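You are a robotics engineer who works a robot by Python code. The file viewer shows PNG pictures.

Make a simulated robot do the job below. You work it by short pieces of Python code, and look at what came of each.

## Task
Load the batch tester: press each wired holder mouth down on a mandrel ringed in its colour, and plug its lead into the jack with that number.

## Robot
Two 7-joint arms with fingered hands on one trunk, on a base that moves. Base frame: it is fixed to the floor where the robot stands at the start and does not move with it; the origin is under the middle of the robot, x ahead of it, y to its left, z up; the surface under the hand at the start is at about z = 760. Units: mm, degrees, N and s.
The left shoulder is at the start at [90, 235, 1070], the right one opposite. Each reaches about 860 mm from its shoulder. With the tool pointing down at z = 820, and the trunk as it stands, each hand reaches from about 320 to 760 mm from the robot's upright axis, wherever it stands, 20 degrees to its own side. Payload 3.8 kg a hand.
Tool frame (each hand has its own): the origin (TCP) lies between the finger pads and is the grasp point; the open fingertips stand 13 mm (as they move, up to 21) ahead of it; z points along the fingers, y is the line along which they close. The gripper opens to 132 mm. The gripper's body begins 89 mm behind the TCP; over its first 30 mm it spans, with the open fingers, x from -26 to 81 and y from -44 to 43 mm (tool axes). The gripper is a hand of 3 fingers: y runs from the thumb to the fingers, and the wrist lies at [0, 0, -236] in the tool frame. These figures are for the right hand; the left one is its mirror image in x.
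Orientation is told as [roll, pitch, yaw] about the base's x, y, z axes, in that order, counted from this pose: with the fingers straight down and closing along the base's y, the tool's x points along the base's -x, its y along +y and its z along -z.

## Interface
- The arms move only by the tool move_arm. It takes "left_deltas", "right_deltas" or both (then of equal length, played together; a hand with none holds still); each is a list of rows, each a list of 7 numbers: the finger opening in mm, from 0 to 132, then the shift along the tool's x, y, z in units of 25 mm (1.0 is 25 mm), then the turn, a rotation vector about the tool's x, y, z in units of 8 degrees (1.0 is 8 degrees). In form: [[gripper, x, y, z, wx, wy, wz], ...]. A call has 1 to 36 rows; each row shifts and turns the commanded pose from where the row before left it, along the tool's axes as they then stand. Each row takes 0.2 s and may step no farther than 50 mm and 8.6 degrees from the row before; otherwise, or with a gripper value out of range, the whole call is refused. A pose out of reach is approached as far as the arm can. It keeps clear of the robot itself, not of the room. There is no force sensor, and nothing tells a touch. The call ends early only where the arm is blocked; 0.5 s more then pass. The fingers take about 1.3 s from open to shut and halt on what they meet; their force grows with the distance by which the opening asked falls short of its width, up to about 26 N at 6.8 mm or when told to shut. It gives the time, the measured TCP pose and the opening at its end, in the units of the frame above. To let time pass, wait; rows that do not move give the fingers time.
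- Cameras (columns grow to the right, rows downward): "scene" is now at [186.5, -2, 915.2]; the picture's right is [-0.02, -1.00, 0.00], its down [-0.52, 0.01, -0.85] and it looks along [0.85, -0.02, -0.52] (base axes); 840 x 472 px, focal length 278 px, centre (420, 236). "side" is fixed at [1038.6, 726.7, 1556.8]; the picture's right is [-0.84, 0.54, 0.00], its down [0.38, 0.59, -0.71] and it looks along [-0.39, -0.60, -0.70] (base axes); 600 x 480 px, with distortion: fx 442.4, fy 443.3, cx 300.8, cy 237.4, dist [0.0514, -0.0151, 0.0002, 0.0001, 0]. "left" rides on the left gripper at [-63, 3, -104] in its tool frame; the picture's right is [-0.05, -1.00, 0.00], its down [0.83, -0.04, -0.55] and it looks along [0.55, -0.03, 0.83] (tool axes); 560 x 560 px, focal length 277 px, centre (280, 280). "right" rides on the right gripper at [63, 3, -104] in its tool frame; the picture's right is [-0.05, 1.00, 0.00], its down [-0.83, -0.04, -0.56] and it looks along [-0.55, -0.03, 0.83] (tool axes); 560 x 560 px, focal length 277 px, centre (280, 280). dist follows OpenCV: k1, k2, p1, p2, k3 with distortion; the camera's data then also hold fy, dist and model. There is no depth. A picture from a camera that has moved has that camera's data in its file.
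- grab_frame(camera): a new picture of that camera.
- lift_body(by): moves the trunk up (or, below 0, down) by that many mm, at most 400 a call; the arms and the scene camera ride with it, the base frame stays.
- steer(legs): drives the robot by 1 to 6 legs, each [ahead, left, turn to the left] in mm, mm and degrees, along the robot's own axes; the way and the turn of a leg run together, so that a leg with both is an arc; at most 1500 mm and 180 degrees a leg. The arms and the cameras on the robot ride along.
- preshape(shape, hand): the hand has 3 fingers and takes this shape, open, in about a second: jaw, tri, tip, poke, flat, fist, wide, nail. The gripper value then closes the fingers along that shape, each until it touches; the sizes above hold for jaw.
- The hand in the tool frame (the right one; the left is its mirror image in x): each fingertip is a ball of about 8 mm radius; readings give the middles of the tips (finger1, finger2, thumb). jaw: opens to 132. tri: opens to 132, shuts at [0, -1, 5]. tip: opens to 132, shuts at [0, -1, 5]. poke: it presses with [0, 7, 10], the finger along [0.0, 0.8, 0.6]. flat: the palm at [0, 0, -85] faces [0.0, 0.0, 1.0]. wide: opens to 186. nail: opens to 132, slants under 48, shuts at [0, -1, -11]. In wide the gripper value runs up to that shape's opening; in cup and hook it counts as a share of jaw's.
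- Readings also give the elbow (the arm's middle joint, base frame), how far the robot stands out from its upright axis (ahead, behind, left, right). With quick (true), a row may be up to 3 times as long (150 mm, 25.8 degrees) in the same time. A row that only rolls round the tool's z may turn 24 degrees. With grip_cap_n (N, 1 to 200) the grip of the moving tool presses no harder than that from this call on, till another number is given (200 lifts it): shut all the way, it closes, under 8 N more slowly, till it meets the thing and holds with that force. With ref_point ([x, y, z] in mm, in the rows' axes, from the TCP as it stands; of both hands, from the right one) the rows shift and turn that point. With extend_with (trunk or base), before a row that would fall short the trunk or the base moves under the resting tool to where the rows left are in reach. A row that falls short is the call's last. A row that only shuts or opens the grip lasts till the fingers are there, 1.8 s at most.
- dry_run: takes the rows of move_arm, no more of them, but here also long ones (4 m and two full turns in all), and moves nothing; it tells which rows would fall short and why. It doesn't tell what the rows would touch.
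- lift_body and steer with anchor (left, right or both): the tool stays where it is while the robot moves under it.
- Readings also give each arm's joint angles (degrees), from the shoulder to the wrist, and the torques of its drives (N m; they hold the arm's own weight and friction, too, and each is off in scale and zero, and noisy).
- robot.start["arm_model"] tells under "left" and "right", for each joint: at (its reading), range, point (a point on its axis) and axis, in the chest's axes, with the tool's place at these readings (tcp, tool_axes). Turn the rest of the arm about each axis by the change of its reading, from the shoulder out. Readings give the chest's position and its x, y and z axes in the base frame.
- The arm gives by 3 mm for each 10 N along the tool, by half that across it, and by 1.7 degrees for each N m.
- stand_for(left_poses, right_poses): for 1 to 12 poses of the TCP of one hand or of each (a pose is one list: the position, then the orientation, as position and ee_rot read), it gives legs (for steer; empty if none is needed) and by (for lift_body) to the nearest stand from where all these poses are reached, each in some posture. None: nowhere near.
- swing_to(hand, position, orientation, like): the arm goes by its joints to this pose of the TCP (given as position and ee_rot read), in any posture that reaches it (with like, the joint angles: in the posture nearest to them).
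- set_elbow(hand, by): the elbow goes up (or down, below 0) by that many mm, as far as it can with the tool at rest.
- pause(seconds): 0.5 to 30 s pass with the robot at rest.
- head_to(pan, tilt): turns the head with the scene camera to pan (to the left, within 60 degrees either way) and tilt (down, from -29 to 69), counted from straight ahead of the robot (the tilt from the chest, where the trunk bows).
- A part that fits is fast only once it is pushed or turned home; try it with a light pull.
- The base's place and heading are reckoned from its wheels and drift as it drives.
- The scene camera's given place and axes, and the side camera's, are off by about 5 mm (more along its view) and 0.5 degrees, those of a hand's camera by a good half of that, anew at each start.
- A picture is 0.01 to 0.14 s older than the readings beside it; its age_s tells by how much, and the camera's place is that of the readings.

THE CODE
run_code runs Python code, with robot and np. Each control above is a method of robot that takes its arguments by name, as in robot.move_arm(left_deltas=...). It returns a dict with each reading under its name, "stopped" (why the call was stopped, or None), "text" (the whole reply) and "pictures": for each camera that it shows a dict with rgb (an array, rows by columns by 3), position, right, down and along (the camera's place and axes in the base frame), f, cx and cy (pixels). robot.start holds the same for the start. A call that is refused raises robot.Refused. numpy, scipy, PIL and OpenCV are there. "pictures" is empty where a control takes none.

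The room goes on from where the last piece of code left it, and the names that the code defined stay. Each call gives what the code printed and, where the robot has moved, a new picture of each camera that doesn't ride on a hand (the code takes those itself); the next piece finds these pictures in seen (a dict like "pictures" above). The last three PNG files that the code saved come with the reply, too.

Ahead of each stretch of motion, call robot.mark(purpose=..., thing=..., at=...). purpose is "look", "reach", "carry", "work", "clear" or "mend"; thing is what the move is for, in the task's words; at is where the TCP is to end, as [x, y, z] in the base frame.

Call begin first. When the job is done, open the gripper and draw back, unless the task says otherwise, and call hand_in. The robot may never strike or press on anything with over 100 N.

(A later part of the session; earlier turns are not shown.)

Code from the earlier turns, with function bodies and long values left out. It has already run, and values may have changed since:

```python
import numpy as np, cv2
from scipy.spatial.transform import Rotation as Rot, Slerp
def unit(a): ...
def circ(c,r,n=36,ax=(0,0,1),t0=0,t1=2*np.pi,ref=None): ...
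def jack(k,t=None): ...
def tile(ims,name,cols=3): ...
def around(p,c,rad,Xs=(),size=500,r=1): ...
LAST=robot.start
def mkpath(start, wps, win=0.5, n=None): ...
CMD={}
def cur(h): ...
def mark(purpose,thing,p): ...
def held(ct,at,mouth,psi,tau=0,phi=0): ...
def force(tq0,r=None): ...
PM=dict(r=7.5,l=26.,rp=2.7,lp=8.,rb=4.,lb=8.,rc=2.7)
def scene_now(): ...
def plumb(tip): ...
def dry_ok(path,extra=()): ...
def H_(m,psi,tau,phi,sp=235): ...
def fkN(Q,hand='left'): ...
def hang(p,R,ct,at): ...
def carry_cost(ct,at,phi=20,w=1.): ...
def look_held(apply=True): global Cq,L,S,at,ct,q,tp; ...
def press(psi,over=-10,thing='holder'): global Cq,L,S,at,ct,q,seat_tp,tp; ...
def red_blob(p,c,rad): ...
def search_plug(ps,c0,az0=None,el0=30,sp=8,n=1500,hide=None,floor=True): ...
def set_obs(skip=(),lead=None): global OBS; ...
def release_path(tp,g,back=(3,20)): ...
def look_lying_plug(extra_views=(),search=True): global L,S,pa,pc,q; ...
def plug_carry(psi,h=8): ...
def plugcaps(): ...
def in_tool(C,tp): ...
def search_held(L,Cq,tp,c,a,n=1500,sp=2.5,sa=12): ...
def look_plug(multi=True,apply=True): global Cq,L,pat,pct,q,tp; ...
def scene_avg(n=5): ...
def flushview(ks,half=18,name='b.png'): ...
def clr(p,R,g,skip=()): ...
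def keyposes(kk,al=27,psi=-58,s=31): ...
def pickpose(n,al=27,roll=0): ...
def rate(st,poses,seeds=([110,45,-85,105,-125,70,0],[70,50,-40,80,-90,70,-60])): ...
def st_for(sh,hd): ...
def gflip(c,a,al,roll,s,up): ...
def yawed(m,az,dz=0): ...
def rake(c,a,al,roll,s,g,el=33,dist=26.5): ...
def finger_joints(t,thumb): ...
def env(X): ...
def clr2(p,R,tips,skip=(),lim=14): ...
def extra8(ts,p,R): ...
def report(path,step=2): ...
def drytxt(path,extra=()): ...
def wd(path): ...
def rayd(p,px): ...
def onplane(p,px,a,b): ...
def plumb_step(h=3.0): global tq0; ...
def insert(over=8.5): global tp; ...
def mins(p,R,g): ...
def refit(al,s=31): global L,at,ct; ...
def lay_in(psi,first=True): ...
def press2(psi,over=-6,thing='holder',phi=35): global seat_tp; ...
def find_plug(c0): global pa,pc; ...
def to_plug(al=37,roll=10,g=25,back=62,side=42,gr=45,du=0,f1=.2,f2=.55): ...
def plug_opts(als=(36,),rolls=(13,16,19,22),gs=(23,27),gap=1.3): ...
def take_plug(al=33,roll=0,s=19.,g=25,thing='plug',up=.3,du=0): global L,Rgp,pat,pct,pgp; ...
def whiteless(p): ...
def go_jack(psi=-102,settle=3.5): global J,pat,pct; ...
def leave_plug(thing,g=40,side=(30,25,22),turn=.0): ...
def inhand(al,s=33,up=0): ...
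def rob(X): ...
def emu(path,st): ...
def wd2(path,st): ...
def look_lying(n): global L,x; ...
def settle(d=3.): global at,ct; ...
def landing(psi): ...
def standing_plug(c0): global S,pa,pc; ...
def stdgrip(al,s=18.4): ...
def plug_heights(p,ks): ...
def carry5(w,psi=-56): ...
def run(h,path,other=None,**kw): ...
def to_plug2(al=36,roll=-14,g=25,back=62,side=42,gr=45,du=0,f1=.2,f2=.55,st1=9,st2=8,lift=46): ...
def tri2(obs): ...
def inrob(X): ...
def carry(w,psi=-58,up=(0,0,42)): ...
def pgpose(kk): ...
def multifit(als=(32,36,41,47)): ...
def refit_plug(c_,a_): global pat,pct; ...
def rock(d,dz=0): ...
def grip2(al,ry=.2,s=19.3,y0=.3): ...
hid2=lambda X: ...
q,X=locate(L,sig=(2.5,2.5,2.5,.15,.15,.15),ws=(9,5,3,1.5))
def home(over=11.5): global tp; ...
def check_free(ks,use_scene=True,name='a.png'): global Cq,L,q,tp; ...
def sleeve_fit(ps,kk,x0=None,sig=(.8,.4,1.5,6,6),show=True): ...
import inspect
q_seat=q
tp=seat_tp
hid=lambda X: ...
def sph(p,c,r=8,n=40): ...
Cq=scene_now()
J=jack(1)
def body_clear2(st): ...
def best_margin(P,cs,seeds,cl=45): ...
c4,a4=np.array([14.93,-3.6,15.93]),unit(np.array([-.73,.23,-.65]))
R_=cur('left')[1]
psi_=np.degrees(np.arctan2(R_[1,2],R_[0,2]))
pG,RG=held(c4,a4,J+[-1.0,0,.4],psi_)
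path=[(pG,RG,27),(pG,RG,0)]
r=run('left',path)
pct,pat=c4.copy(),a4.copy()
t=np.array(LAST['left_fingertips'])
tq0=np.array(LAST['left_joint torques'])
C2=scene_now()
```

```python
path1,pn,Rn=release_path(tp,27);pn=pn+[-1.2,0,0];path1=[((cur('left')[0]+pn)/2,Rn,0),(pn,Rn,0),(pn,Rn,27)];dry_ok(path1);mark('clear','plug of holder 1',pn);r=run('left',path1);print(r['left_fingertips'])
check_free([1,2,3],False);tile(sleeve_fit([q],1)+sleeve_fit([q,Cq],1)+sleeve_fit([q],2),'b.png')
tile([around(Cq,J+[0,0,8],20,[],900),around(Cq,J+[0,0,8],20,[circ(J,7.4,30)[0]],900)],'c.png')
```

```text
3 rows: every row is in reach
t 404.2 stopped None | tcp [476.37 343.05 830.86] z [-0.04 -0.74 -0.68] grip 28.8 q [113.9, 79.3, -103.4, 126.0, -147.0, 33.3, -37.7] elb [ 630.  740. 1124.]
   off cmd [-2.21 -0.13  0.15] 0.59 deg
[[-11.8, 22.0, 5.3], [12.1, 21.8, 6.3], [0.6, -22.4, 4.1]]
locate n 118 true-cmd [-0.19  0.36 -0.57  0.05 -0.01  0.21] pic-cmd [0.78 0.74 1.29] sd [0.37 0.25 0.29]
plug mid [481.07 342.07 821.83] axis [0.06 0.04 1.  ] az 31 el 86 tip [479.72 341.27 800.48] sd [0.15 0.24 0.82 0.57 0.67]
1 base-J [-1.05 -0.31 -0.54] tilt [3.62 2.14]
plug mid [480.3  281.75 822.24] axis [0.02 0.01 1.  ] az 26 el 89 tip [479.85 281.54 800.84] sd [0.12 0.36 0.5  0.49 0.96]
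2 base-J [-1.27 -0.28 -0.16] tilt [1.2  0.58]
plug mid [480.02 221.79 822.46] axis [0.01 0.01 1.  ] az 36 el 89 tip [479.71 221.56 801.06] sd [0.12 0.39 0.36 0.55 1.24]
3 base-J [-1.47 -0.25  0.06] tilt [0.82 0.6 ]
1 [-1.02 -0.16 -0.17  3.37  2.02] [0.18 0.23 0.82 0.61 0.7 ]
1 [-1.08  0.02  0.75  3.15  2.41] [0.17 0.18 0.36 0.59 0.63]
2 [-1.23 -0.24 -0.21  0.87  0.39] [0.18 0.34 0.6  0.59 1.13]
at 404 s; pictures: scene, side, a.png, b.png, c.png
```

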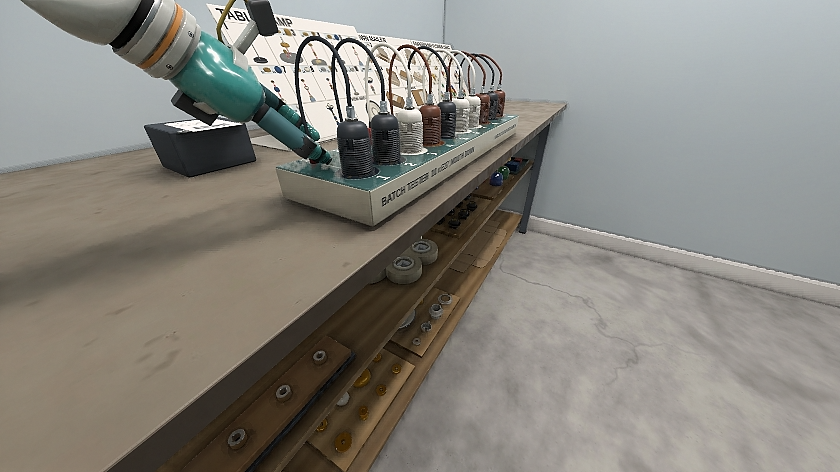

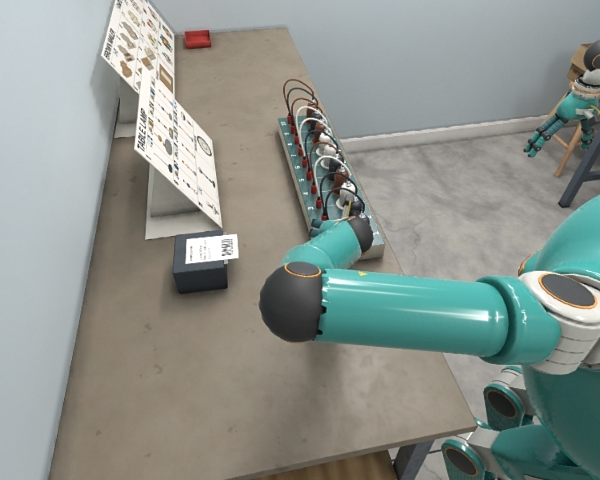

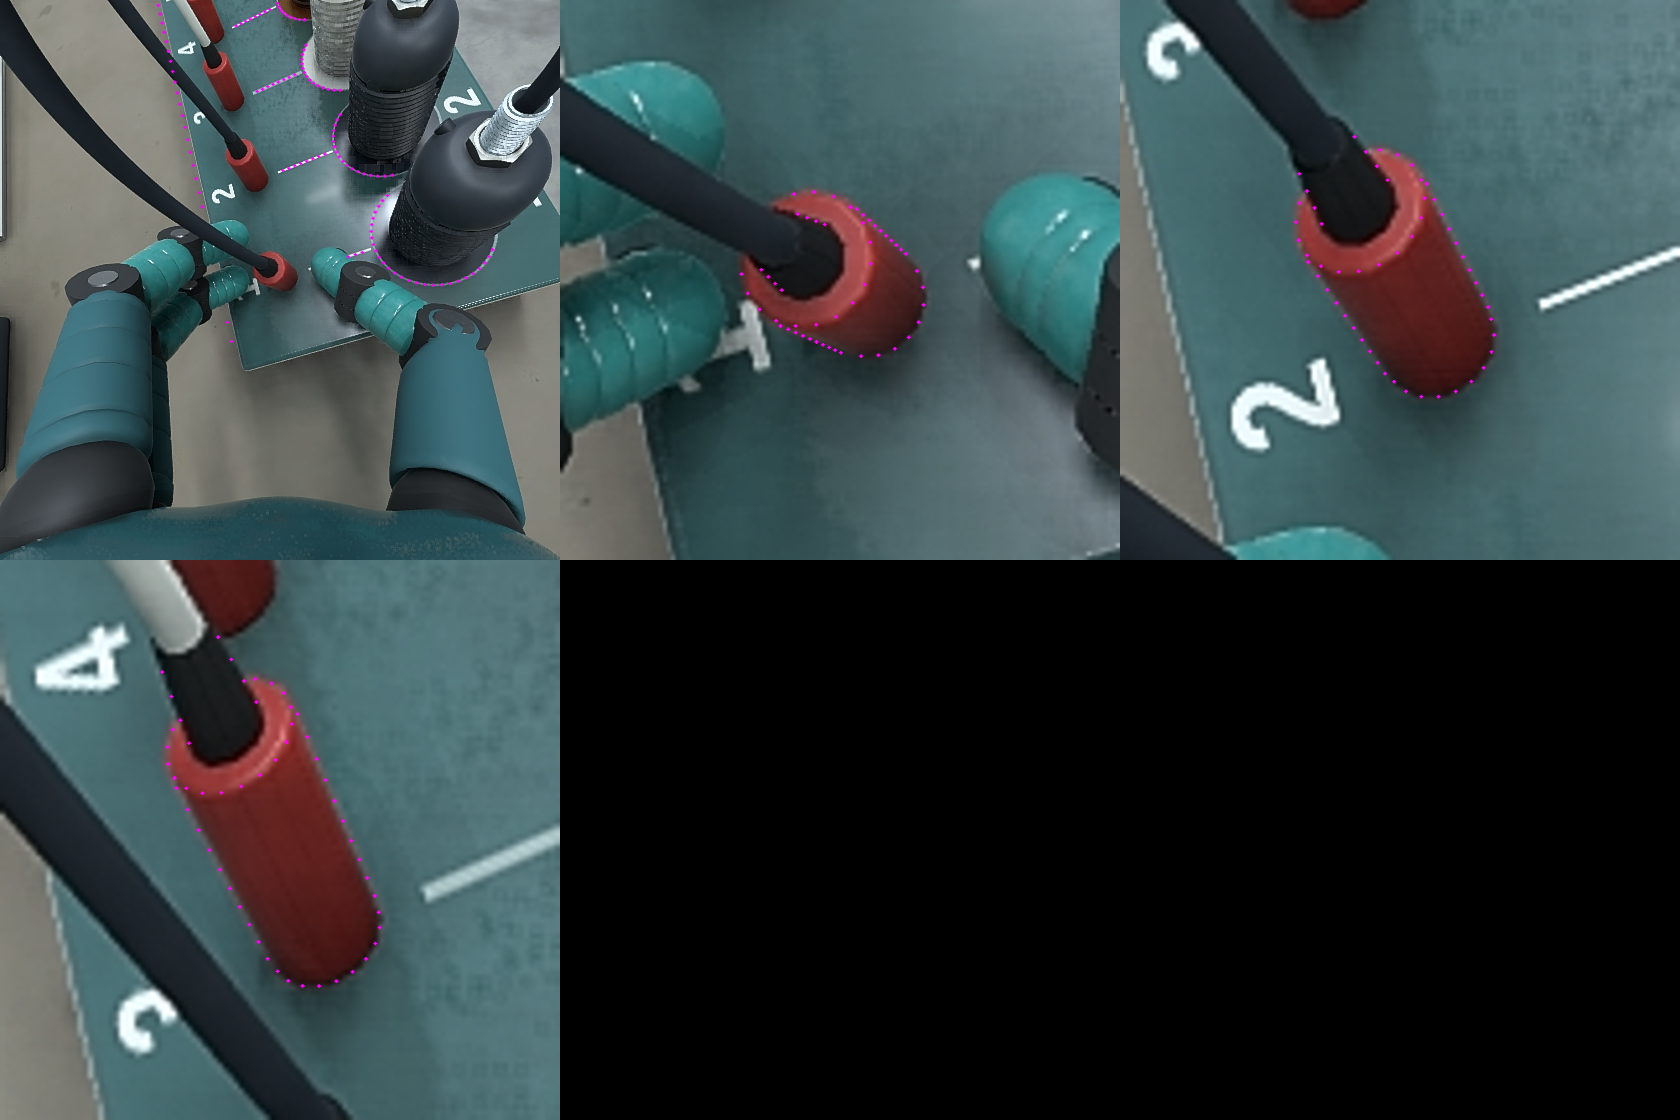

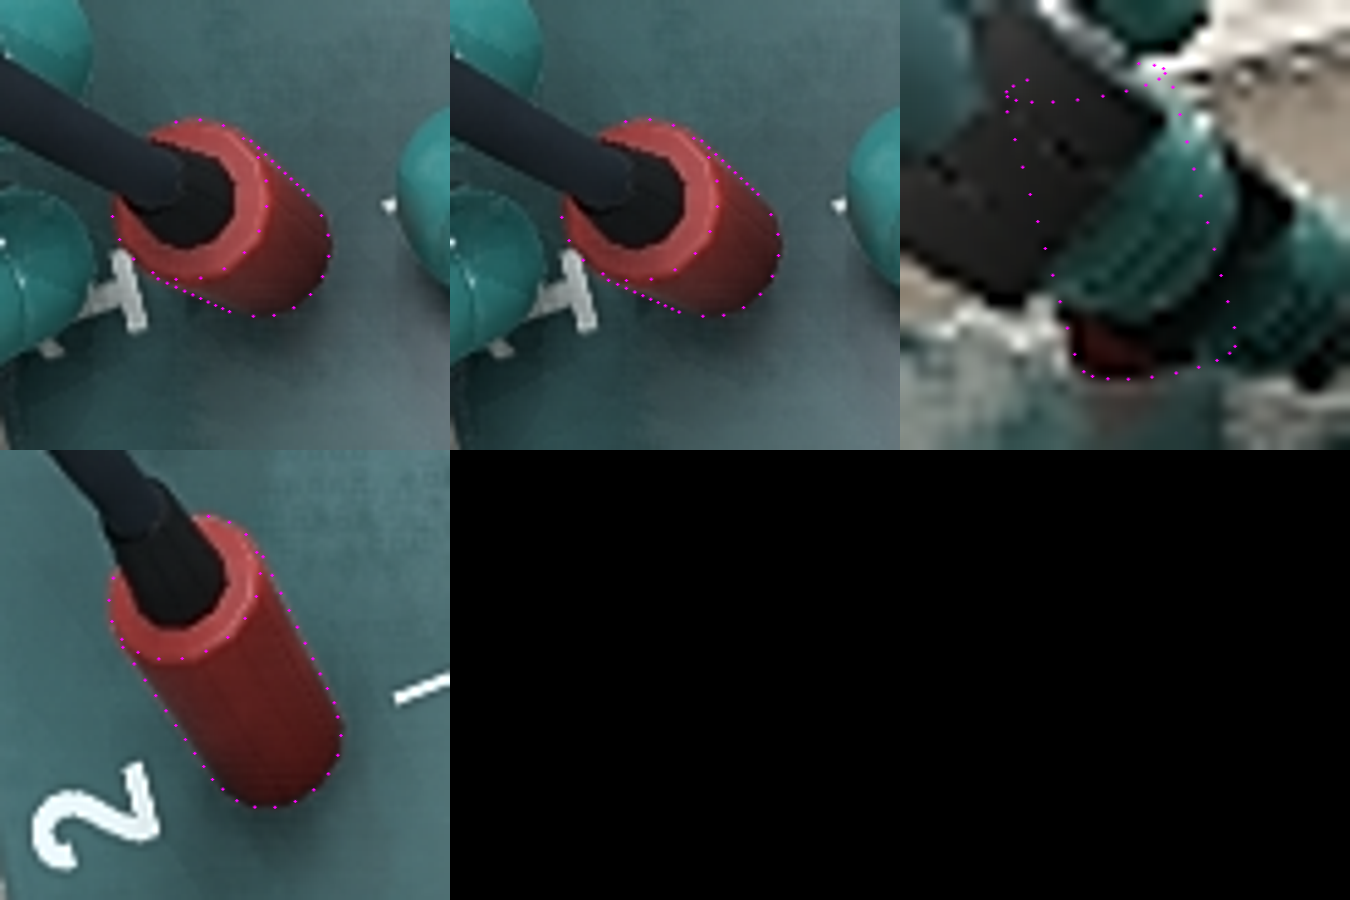

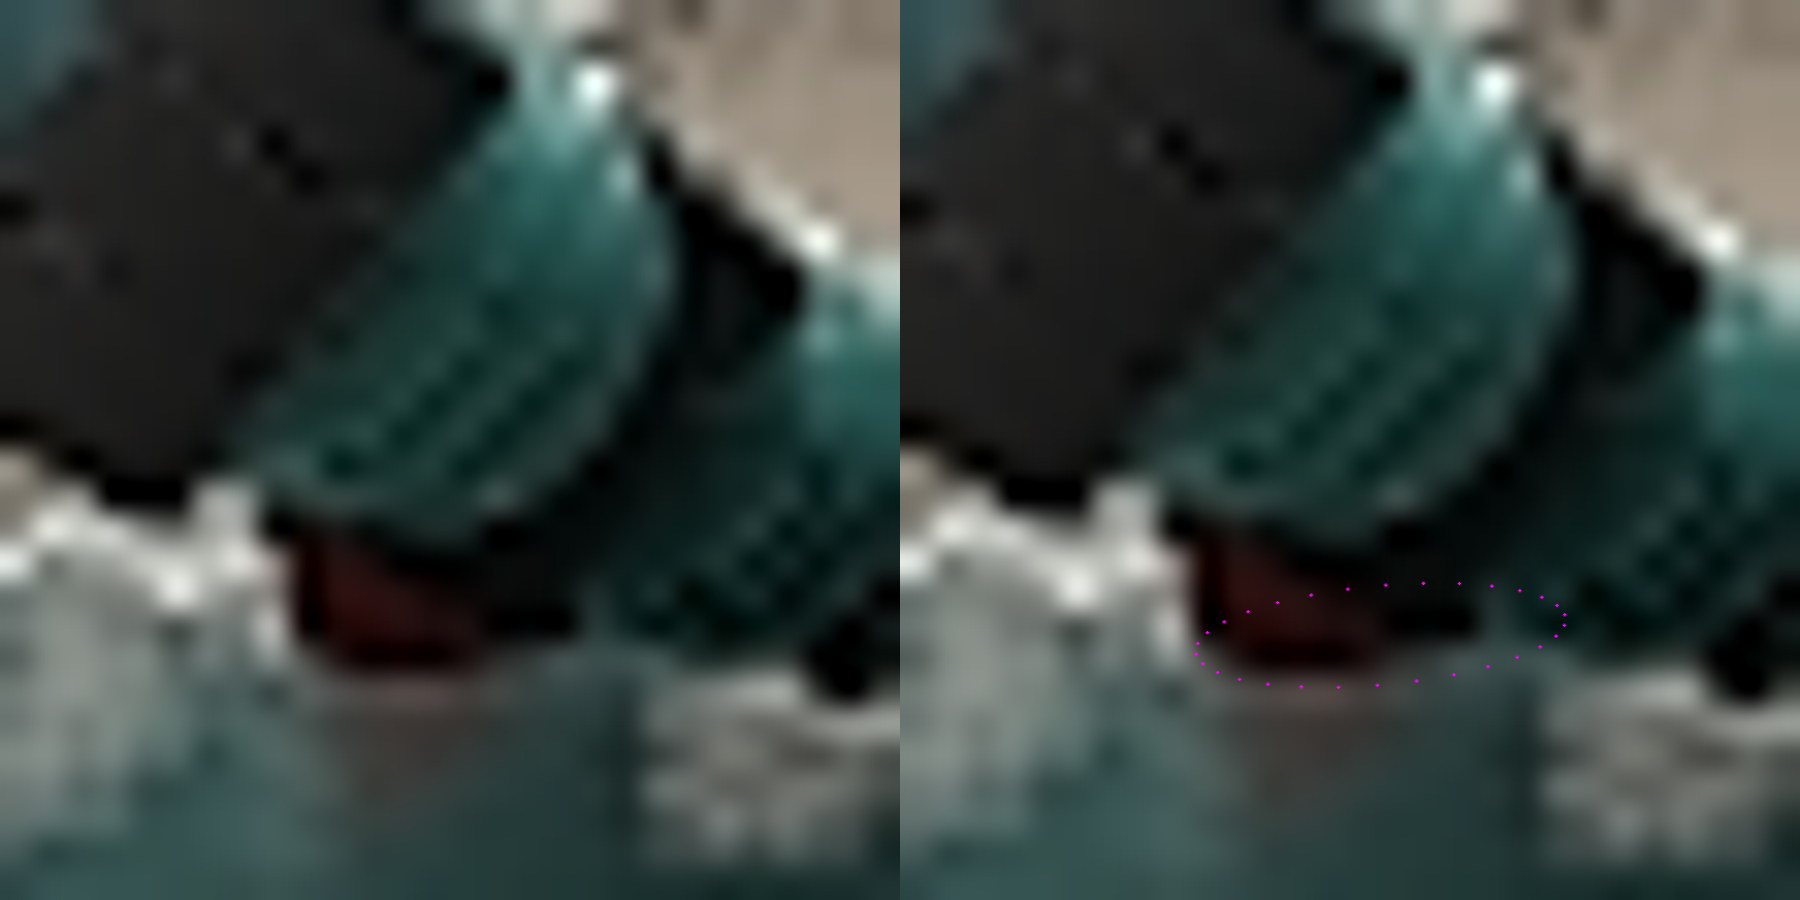

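```python
c4,a4=grip2(40,.19,19.4,y0=0)
pG,RG=held(c4,a4,J+[-1.05,-.1,.4],-97,3.0,30);print(pG-cur('left')[0],np.degrees(Rot.from_matrix(RG@cur('left')[1].T).as_rotvec()),RG@a4)
path=mkpath(cur('left'),[(pG,RG,25,30,24)],win=.25);path+=[(pG,RG,25),(pG,RG,0)];dry_ok(path)
mark('reach','plug of holder 1',pG);tq0=np.array(LAST['left_joint torques']);r=run('left',path)
print(r['left_fingertips'],force(tq0));pct,pat=c4.copy(),a4.copy();look_plug(False)
t=np.array(LAST['left_fingertips']);print((t-pct)@pat,[(tp[0]+tp[1]@tt-J).round(1).tolist() for tt in t]);tq0=np.array(LAST['left_joint torques'])
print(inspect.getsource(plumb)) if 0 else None
```

```text
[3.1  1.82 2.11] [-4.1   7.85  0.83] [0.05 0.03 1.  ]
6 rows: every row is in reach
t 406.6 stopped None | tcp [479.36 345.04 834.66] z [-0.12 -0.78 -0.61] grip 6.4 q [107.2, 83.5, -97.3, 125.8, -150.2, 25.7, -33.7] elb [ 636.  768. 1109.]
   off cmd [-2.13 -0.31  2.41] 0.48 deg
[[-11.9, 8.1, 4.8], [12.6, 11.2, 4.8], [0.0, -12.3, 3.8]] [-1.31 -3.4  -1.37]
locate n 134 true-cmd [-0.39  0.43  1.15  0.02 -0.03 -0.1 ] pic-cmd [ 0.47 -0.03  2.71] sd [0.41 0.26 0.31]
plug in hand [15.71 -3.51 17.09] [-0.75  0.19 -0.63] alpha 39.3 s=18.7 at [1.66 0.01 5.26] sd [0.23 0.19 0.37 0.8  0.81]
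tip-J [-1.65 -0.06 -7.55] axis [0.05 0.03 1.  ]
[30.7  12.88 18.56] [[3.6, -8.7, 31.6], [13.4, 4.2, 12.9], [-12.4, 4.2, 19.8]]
at 407 s; pictures: scene, side, a.png
```

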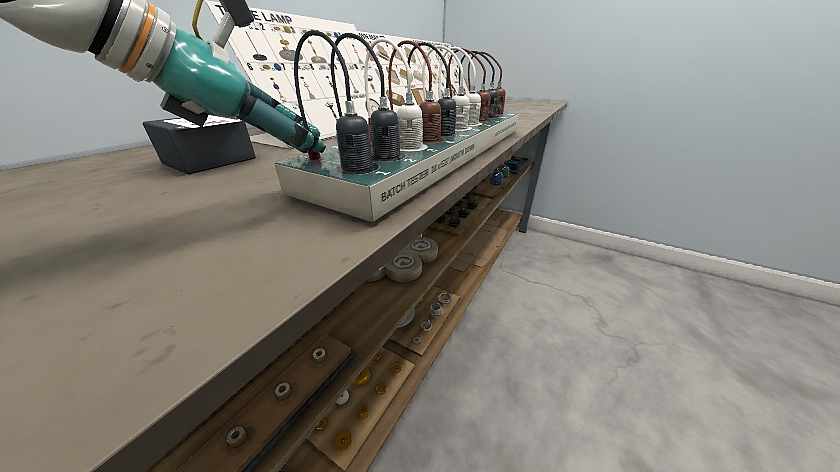

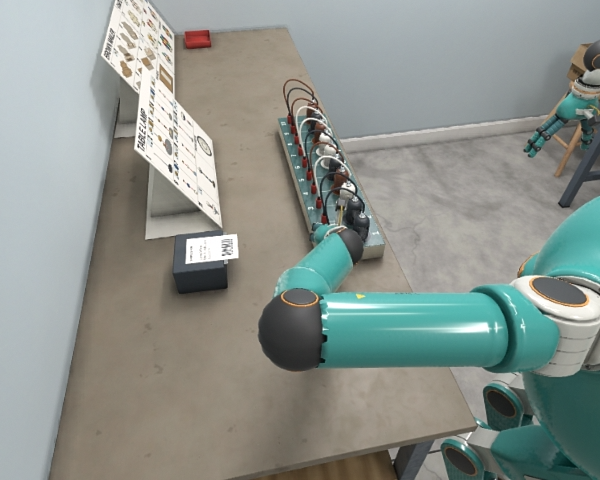

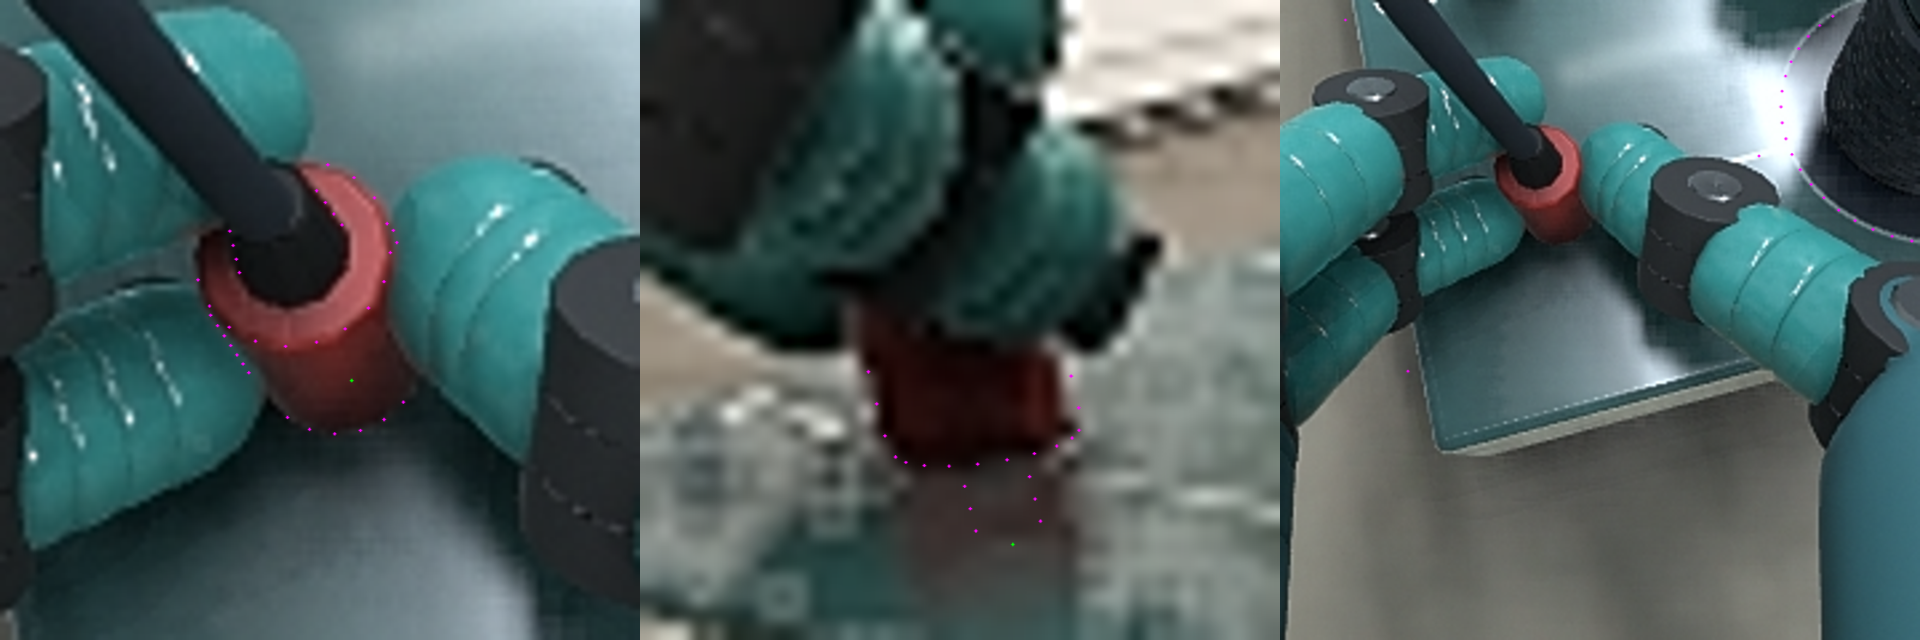

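```python
base=tp[0]+tp[1]@pct;tp_before=tp
P1=plumb(base-[0,0,PM['lp']]);P2=(P1[0]+[0,0,3.5],P1[1])
path=mkpath(cur('left'),[(*P1,0,15,14),(*P2,0,8)],win=.2);path+=[path[-1]];dry_ok(path)
mark('work','plug of holder 1: light pull to try it',P2[0]);r=run('left',path);print('force',force(tq0),r['left_fingertips'])
sv=CMD['left'];CMD['left']=P1;look_plug(False,apply=False);CMD['left']=sv
C2=scene_now();tile([around(C2,J+[0,0,8],20,[],900),around(C2,J+[0,0,8],20,[circ(J,7.4,30)[0]],900)],'c.png')
```

```text
6 rows: every row is in reach
t 408.0 stopped None | tcp [479.07 345.25 834.76] z [-0.1  -0.76 -0.64] grip 5.8 q [110.1, 82.6, -99.0, 126.1, -146.6, 28.4, -36.7] elb [ 635.  761. 1112.]
   off cmd [-0.94  0.1  -2.26] 0.64 deg
force [-0.72  4.17 -7.18] [[-12.1, 5.3, 4.3], [12.6, 11.2, 4.8], [0.0, -12.3, 3.8]]
locate n 125 true-cmd [-0.14  0.27  0.45  0.12  0.04 -0.01] pic-cmd [2.11 0.17 2.41] sd [0.41 0.28 0.31]
plug in hand [15.94 -3.07 17.54] [-0.72  0.2  -0.67] alpha 41.7 s=18.7 at [2.52 0.75 5.09] sd [0.25 0.21 0.39 0.84 0.96]
tip-J [-1.21 -0.16 -7.48] axis [0.03 0.04 1.  ]
at 408 s; pictures: scene, side, a.png, c.png
```

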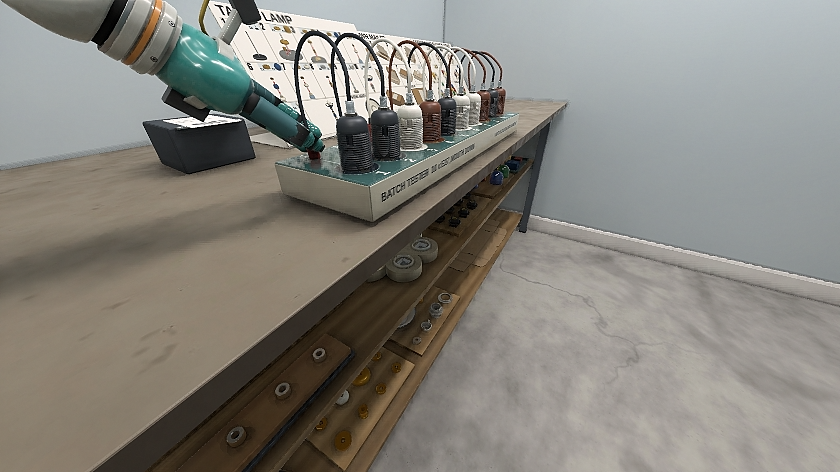

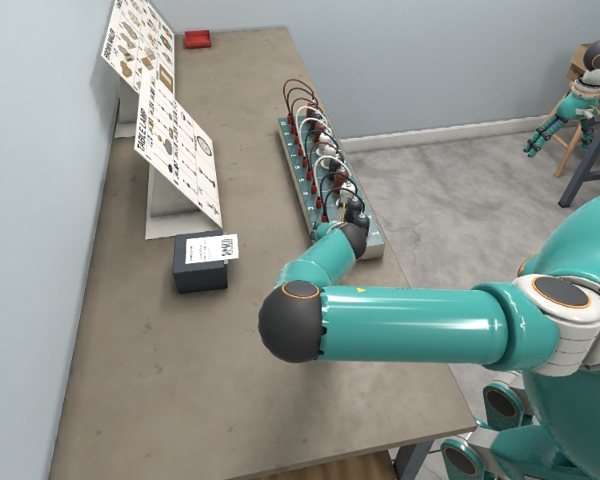

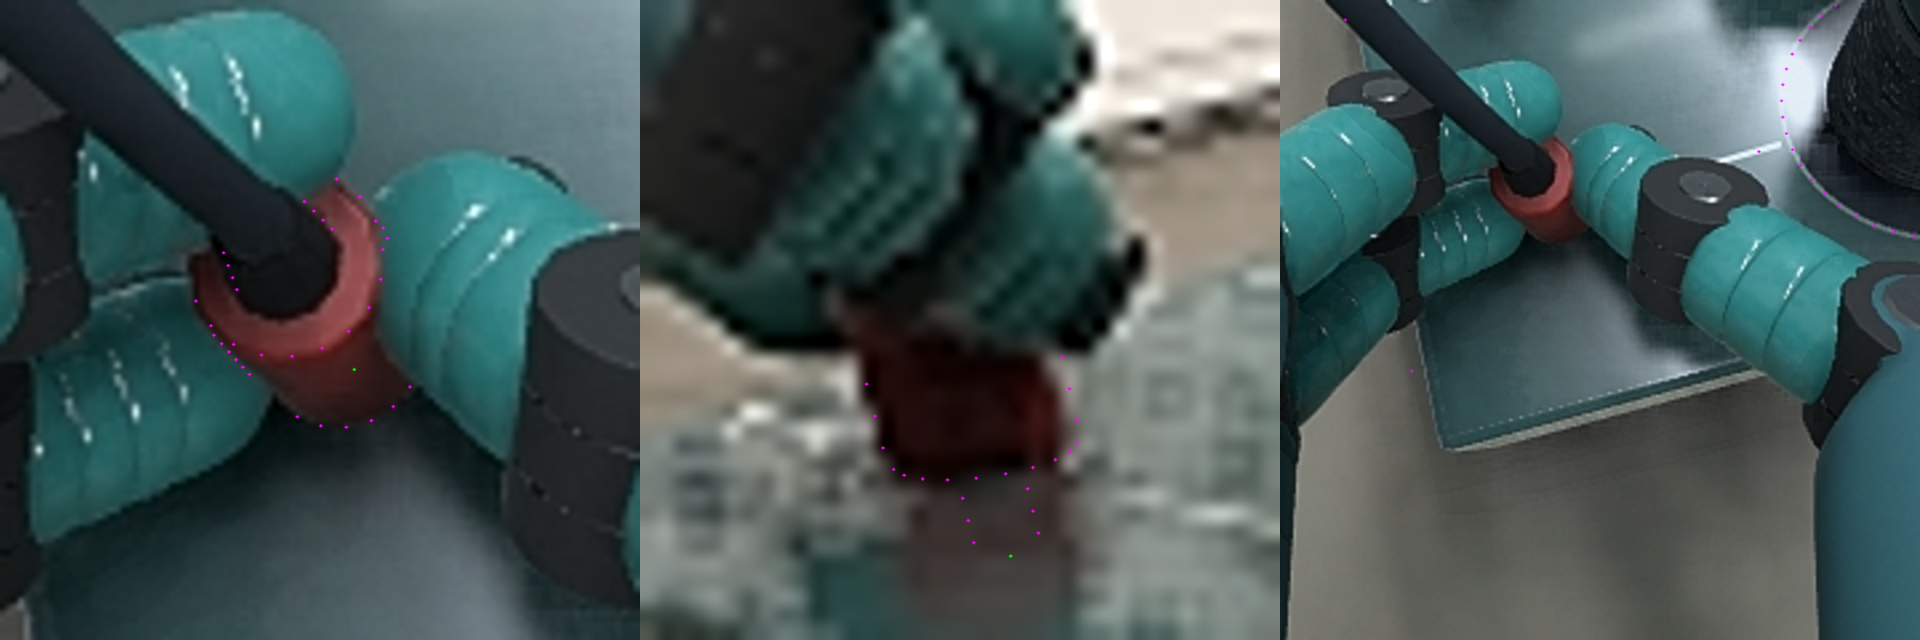

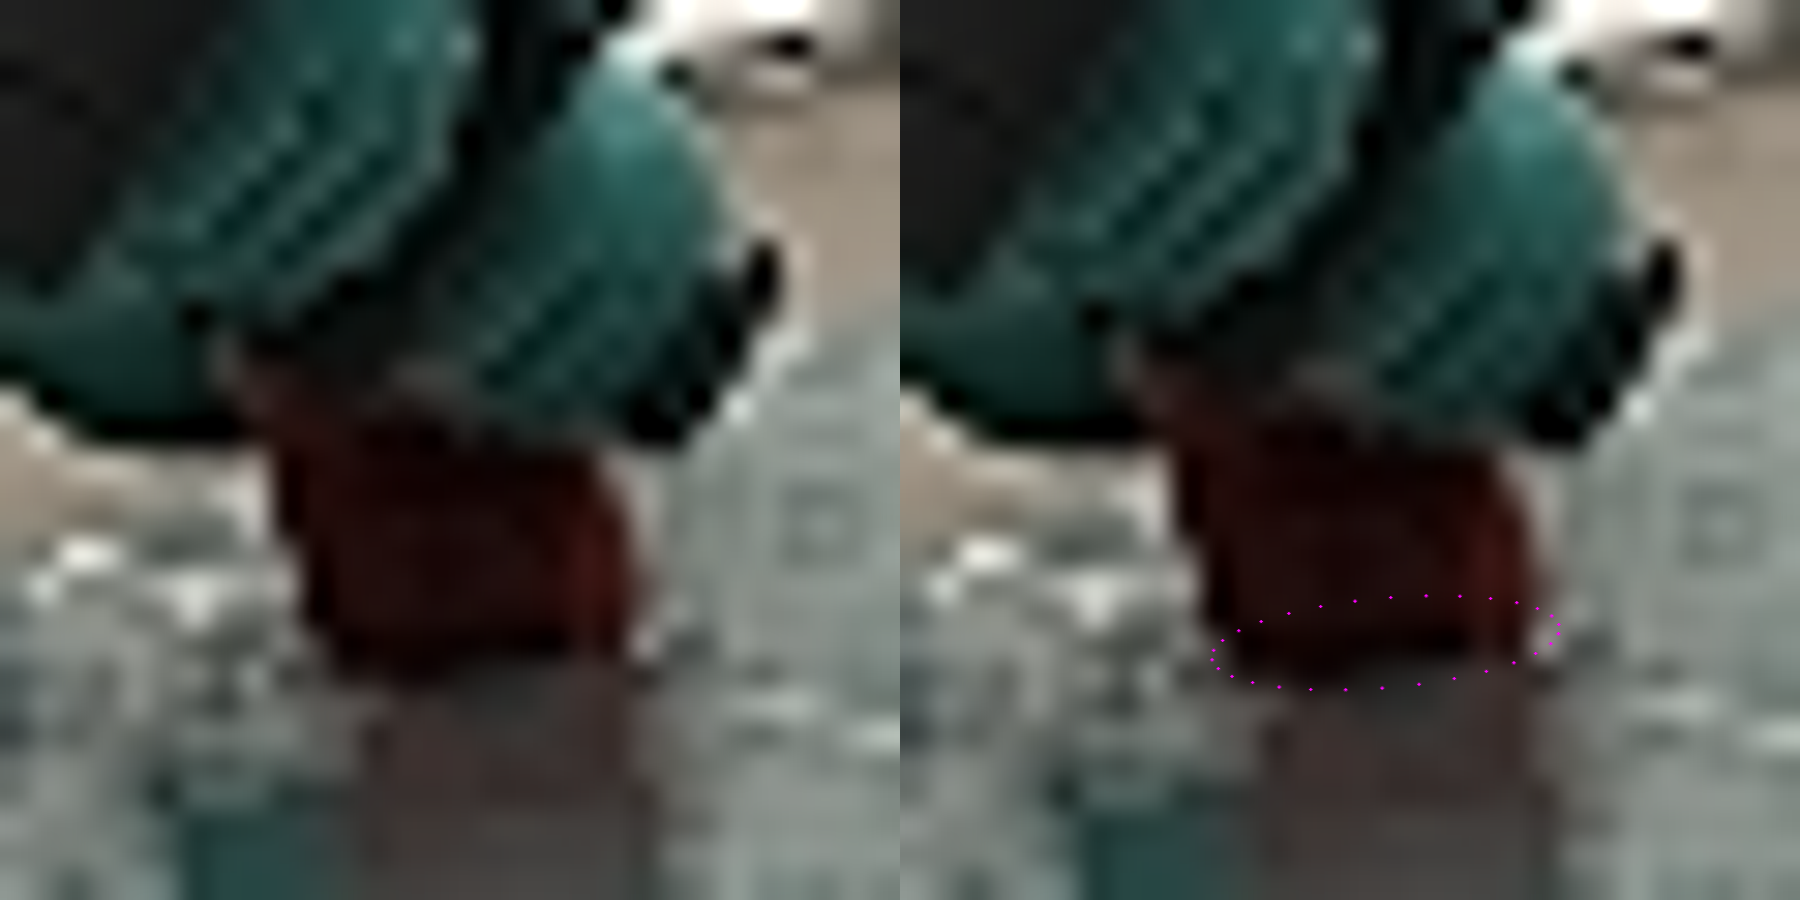

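```python
def walk(nm,v,d=0):
    if isinstance(v,dict) and 'rgb' in v and 'position' in v: yield nm,v
    elif d<3 and isinstance(v,dict):
        for a_,b_ in v.items(): yield from walk(nm+'[%s]'%str(a_)[:8],b_,d+1)
    elif d<3 and isinstance(v,(list,tuple)) and len(v)<300:
        for i_,b_ in enumerate(v): yield from walk(nm+'[%d]'%i_,b_,d+1)
seen_ids=set();ALLP={}
for nm,v_ in list(globals().items()):
    if nm.startswith('__') or nm=='ALLP': continue
    for n_,p_ in walk(nm,v_):
        if id(p_['rgb']) in seen_ids: continue
        seen_ids.add(id(p_['rgb']));ALLP[n_]=p_
        d9=np.linalg.norm(np.array(p_['position'])-jack(9))
        if d9<520: print(n_,p_['rgb'].shape[:2],np.round(p_['position']),round(d9))
print(len(ALLP))
```

```text
C (472, 840) [232.  73. 920.] 345
cams0[scene] (472, 840) [174.  67. 915.] 384
cams0[right] (560, 560) [ 356.  122. 1112.] 418
G[v_][v_][Lh] (560, 560) [ 396. -109. 1004.] 215
G[v_][v_][Lpre1] (560, 560) [505. -76. 946.] 152
G[v_][v_][Lp2] (560, 560) [ 508. -273.  944.] 193
G[v_][v_][Lg1] (560, 560) [ 507. -264.  882.] 148
G[v_][v_][L1] (560, 560) [ 474. -158.  947.] 139
G[v_][v_][C1] (472, 840) [232.  73. 920.] 345
G[v_][v_][C4] (472, 840) [232.  73. 920.] 346
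G[v_][v_][Ls] (560, 560) [360.  -8. 932.] 216
G[v_][v_][q_] (560, 560) [361.  -7. 932.] 216
G[v_][v_][Lq] (560, 560) [467. 237. 949.] 400
G[v_][Ss][0] (472, 840) [246. 154. 922.] 392
G[v_][Ss][1] (472, 840) [246. 154. 922.] 392
G[v_][Ss][2] (472, 840) [246. 154. 922.] 392
G[v_][Ss][3] (472, 840) [246. 154. 922.] 392
G[v_][Ss][4] (472, 840) [246. 154. 922.] 392
G[v_][Ss][5] (472, 840) [246. 154. 921.] 392
40
at 408 s; pictures: none, as the robot has not moved
```

```python
ims=[]
for n_ in ('G[v_][v_][q_]','G[v_][v_][Lq]','G[v_][v_][L1]'):
    p_=ALLP[n_];ims.append(cv2.resize(p_['rgb'],(640,640)))
tile(ims,'a.png');print([(n_,np.round(p_['position']).astype(int).tolist()) for n_,p_ in ALLP.items()])
```

```text
[('seen[scene]', [372, 479, 912]), ('seen[side]', [1039, 727, 1557]), ('S', [696, 1059, 1554]), ('C', [232, 73, 920]), ('L_', [422, 336, 1178]), ('T', [-63, 3, -104]), ('cams0[scene]', [174, 67, 915]), ('cams0[side]', [698, 1058, 1557]), ('cams0[right]', [356, 122, 1112]), ('G[v_][v_][Rr]', [-27, 88, 1001]), ('G[v_][v_][L]', [475, 386, 950]), ('G[v_][v_][Lt]', [-64, 4, -105]), ('G[v_][v_][L_B1]', [941, 408, 850]), ('G[v_][v_][Ct]', [178, 142, -425]), ('G[v_][v_][Lh]', [396, -109, 1004]), ('G[v_][v_][Lpre1]', [505, -76, 946]), ('G[v_][v_][Lp2]', [508, -273, 944]), ('G[v_][v_][Lg1]', [507, -264, 882]), ('G[v_][v_][L2]', [531, 608, 881]), ('G[v_][v_][Cq]', [169, 589, 916]), ('G[v_][v_][L1]', [474, -158, 947]), ('G[v_][v_][C1]', [232, 73, 920]), ('G[v_][v_][C4]', [232, 73, 920]), ('G[v_][v_][q_seat]', [376, 381, 960]), ('G[v_][v_][Ls]', [360, -8, 932]), ('G[v_][v_][q_]', [361, -7, 932]), ('G[v_][v_][q2]', [479, 379, 957]), ('G[v_][v_][Sc]', [169, 588, 921]), ('G[v_][v_][Sc2]', [252, 341, 912]), ('G[v_][v_][q5]', [253, 339, 924]), ('G[v_][v_][q4_]', [250, 444, 918]),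 ('G[v_][v_][Lq]', [467, 237, 949]), ('G[v_][v_][q3_]', [169, 588, 917]), ('G[v_][v_][C2]', [169, 589, 916]), ('G[v_][Ss][0]', [246, 154, 922]), ('G[v_][Ss][1]', [246, 154, 922]), ('G[v_][Ss][2]', [246, 154, 922]), ('G[v_][Ss][3]', [246, 154, 922]), ('G[v_][Ss][4]', [246, 154, 922]), ('G[v_][Ss][5]', [246, 154, 921])]
at 408 s; pictures: a.png
```

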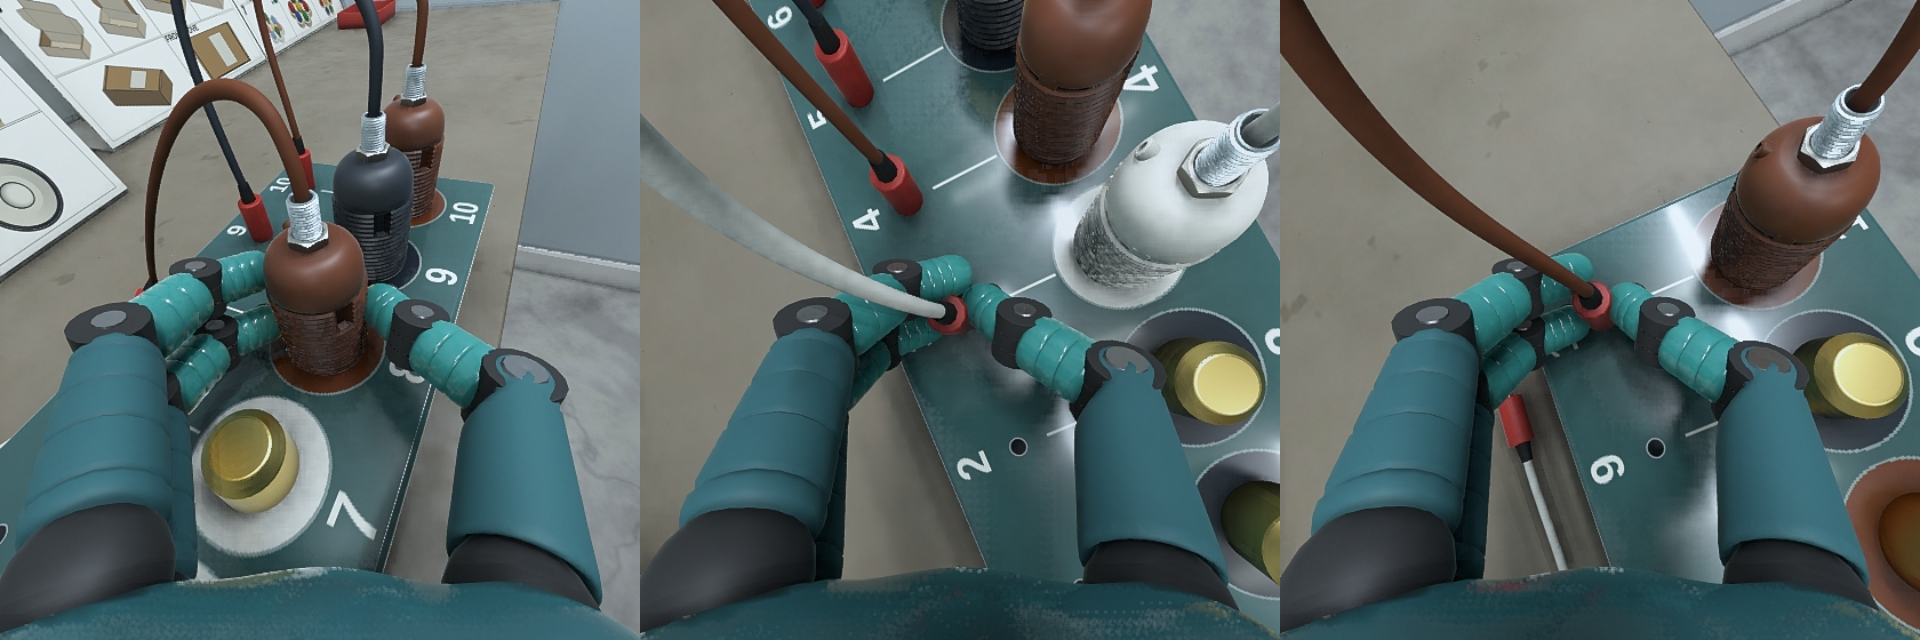

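```python
p9=ALLP['G[v_][v_][q_]']
ims=sleeve_fit([p9],9,sig=(1.5,.6,1.5,6,6))+sleeve_fit([q_seat],3,sig=(1.5,.6,1.5,6,6))+sleeve_fit([q_seat],4,sig=(1.5,.6,1.5,6,6))
tile([cv2.resize(i,(620,620)) for i in ims],'a.png')
tile([around(p9,jack(9)+[0,0,10],24,[circ(jack(9),7.4,30)[0]],800),around(q_seat,jack(3)+[0,0,10],24,[circ(jack(3),7.4,30)[0]],800)],'b.png')
```

```text
9 [ 0.28 -0.22 -0.55  1.8   3.  ] [0.5  0.5  0.58 1.57 1.65]
3 [-0.1  -0.02 -0.54  1.52 -1.07] [0.41 0.51 0.59 1.2  1.61]
4 [-0.1  -0.02 -1.01  1.18 -0.57] [0.35 0.55 0.49 1.17 1.92]
at 408 s; pictures: a.png, b.png
```

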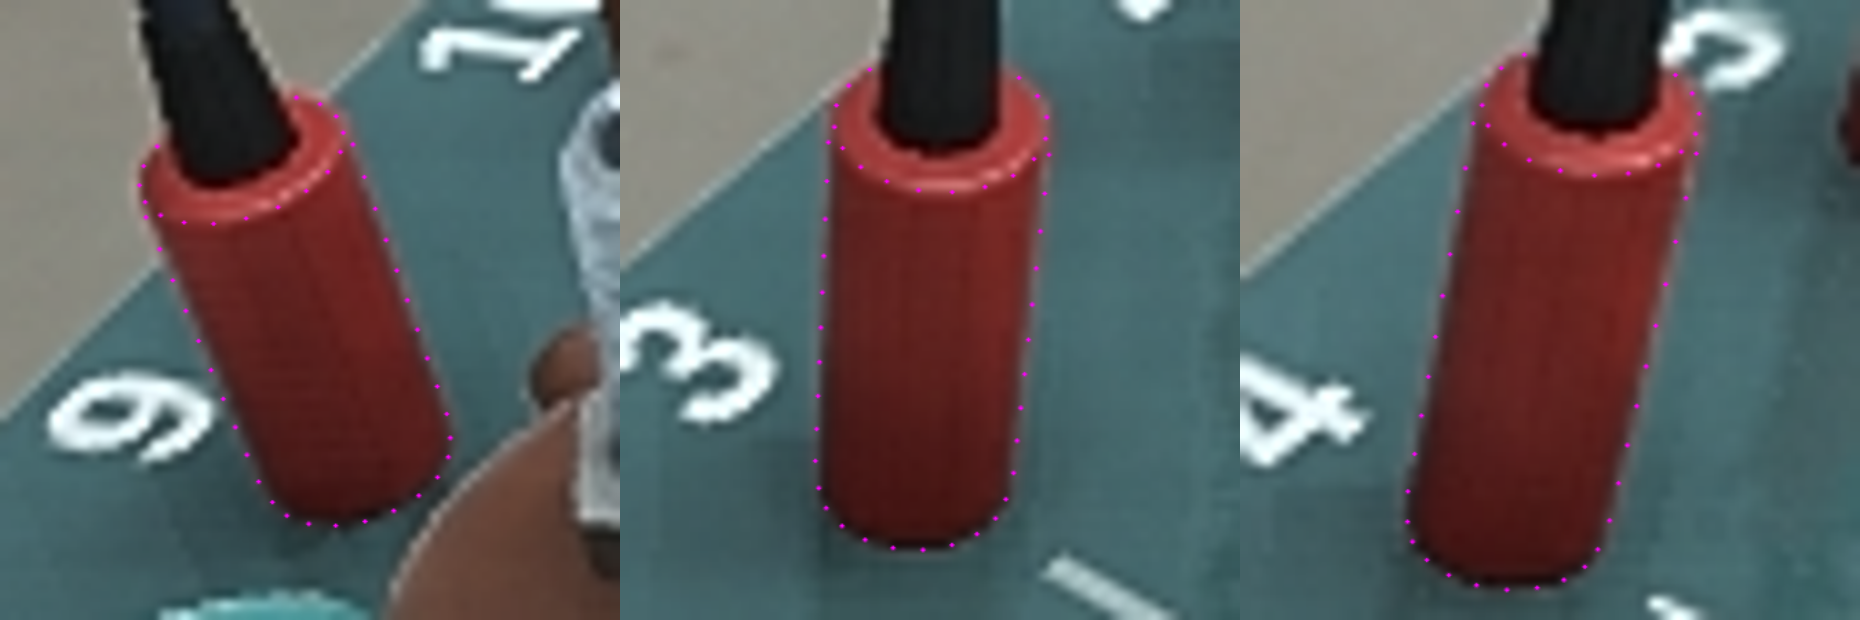

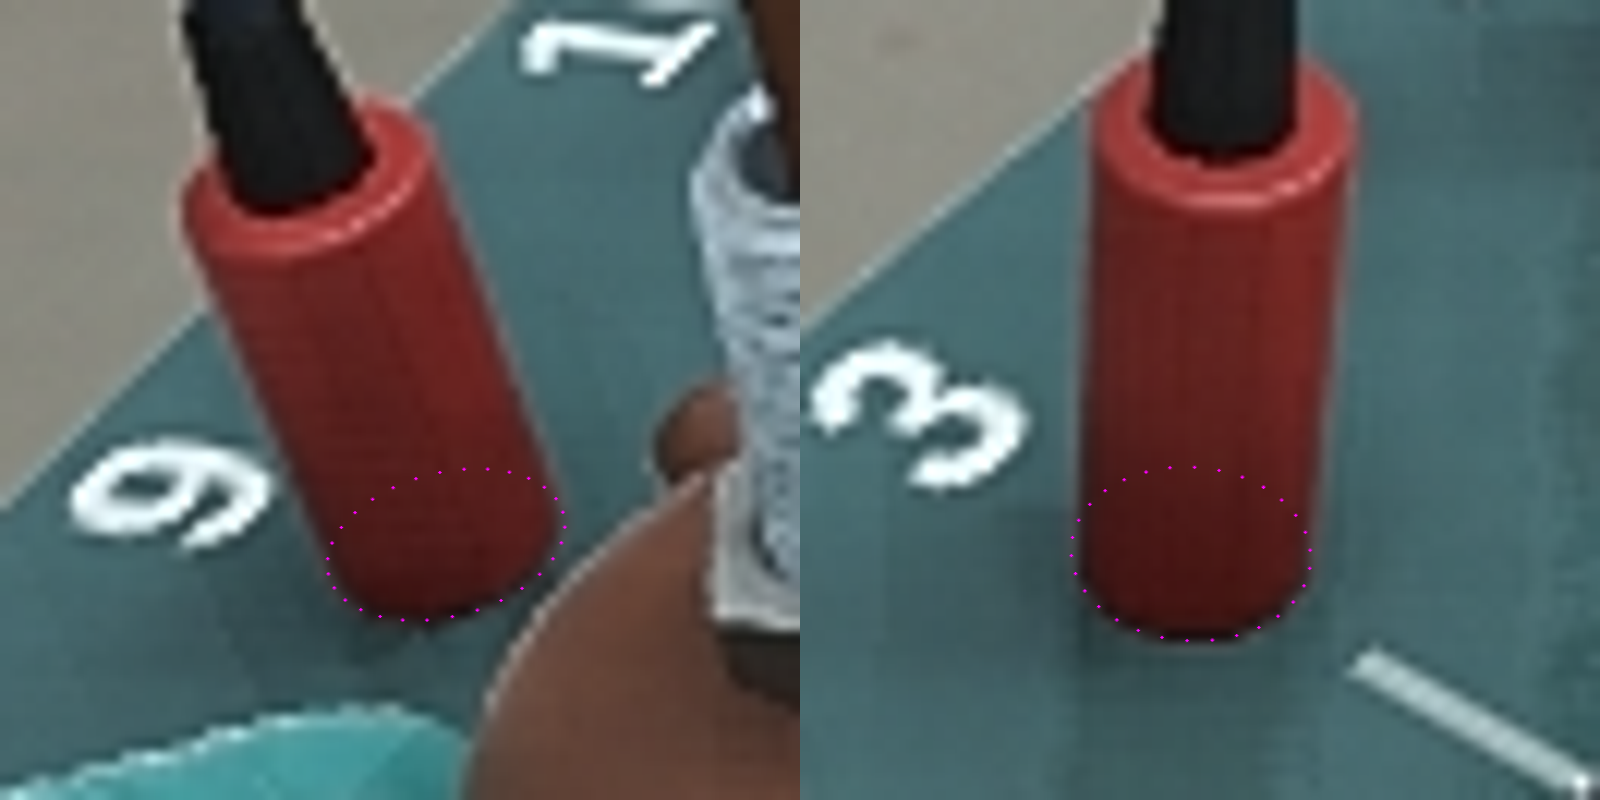

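```python
ims=[]
for n_ in ('G[v_][Ss][0]','G[v_][v_][C4]','G[v_][v_][q5]','G[v_][v_][q4_]'):
    p_=dict(ALLP[n_]);p_={a_:b_ for a_,b_ in p_.items() if not a_.startswith('sm')}
    if 'Ss' in n_: p_['rgb']=np.mean([ALLP['G[v_][Ss][%d]'%i]['rgb'] for i in range(6)],0).round().astype(np.uint8)
    ims.append(around(p_,jack(8)+[-30,0,25],130,[circ(jack(kk),7.4,12)[0] for kk in (6,7,8,9,10)],900))
tile(ims,'a.png',cols=2)
```

```text
at 408 s; pictures: a.png
```

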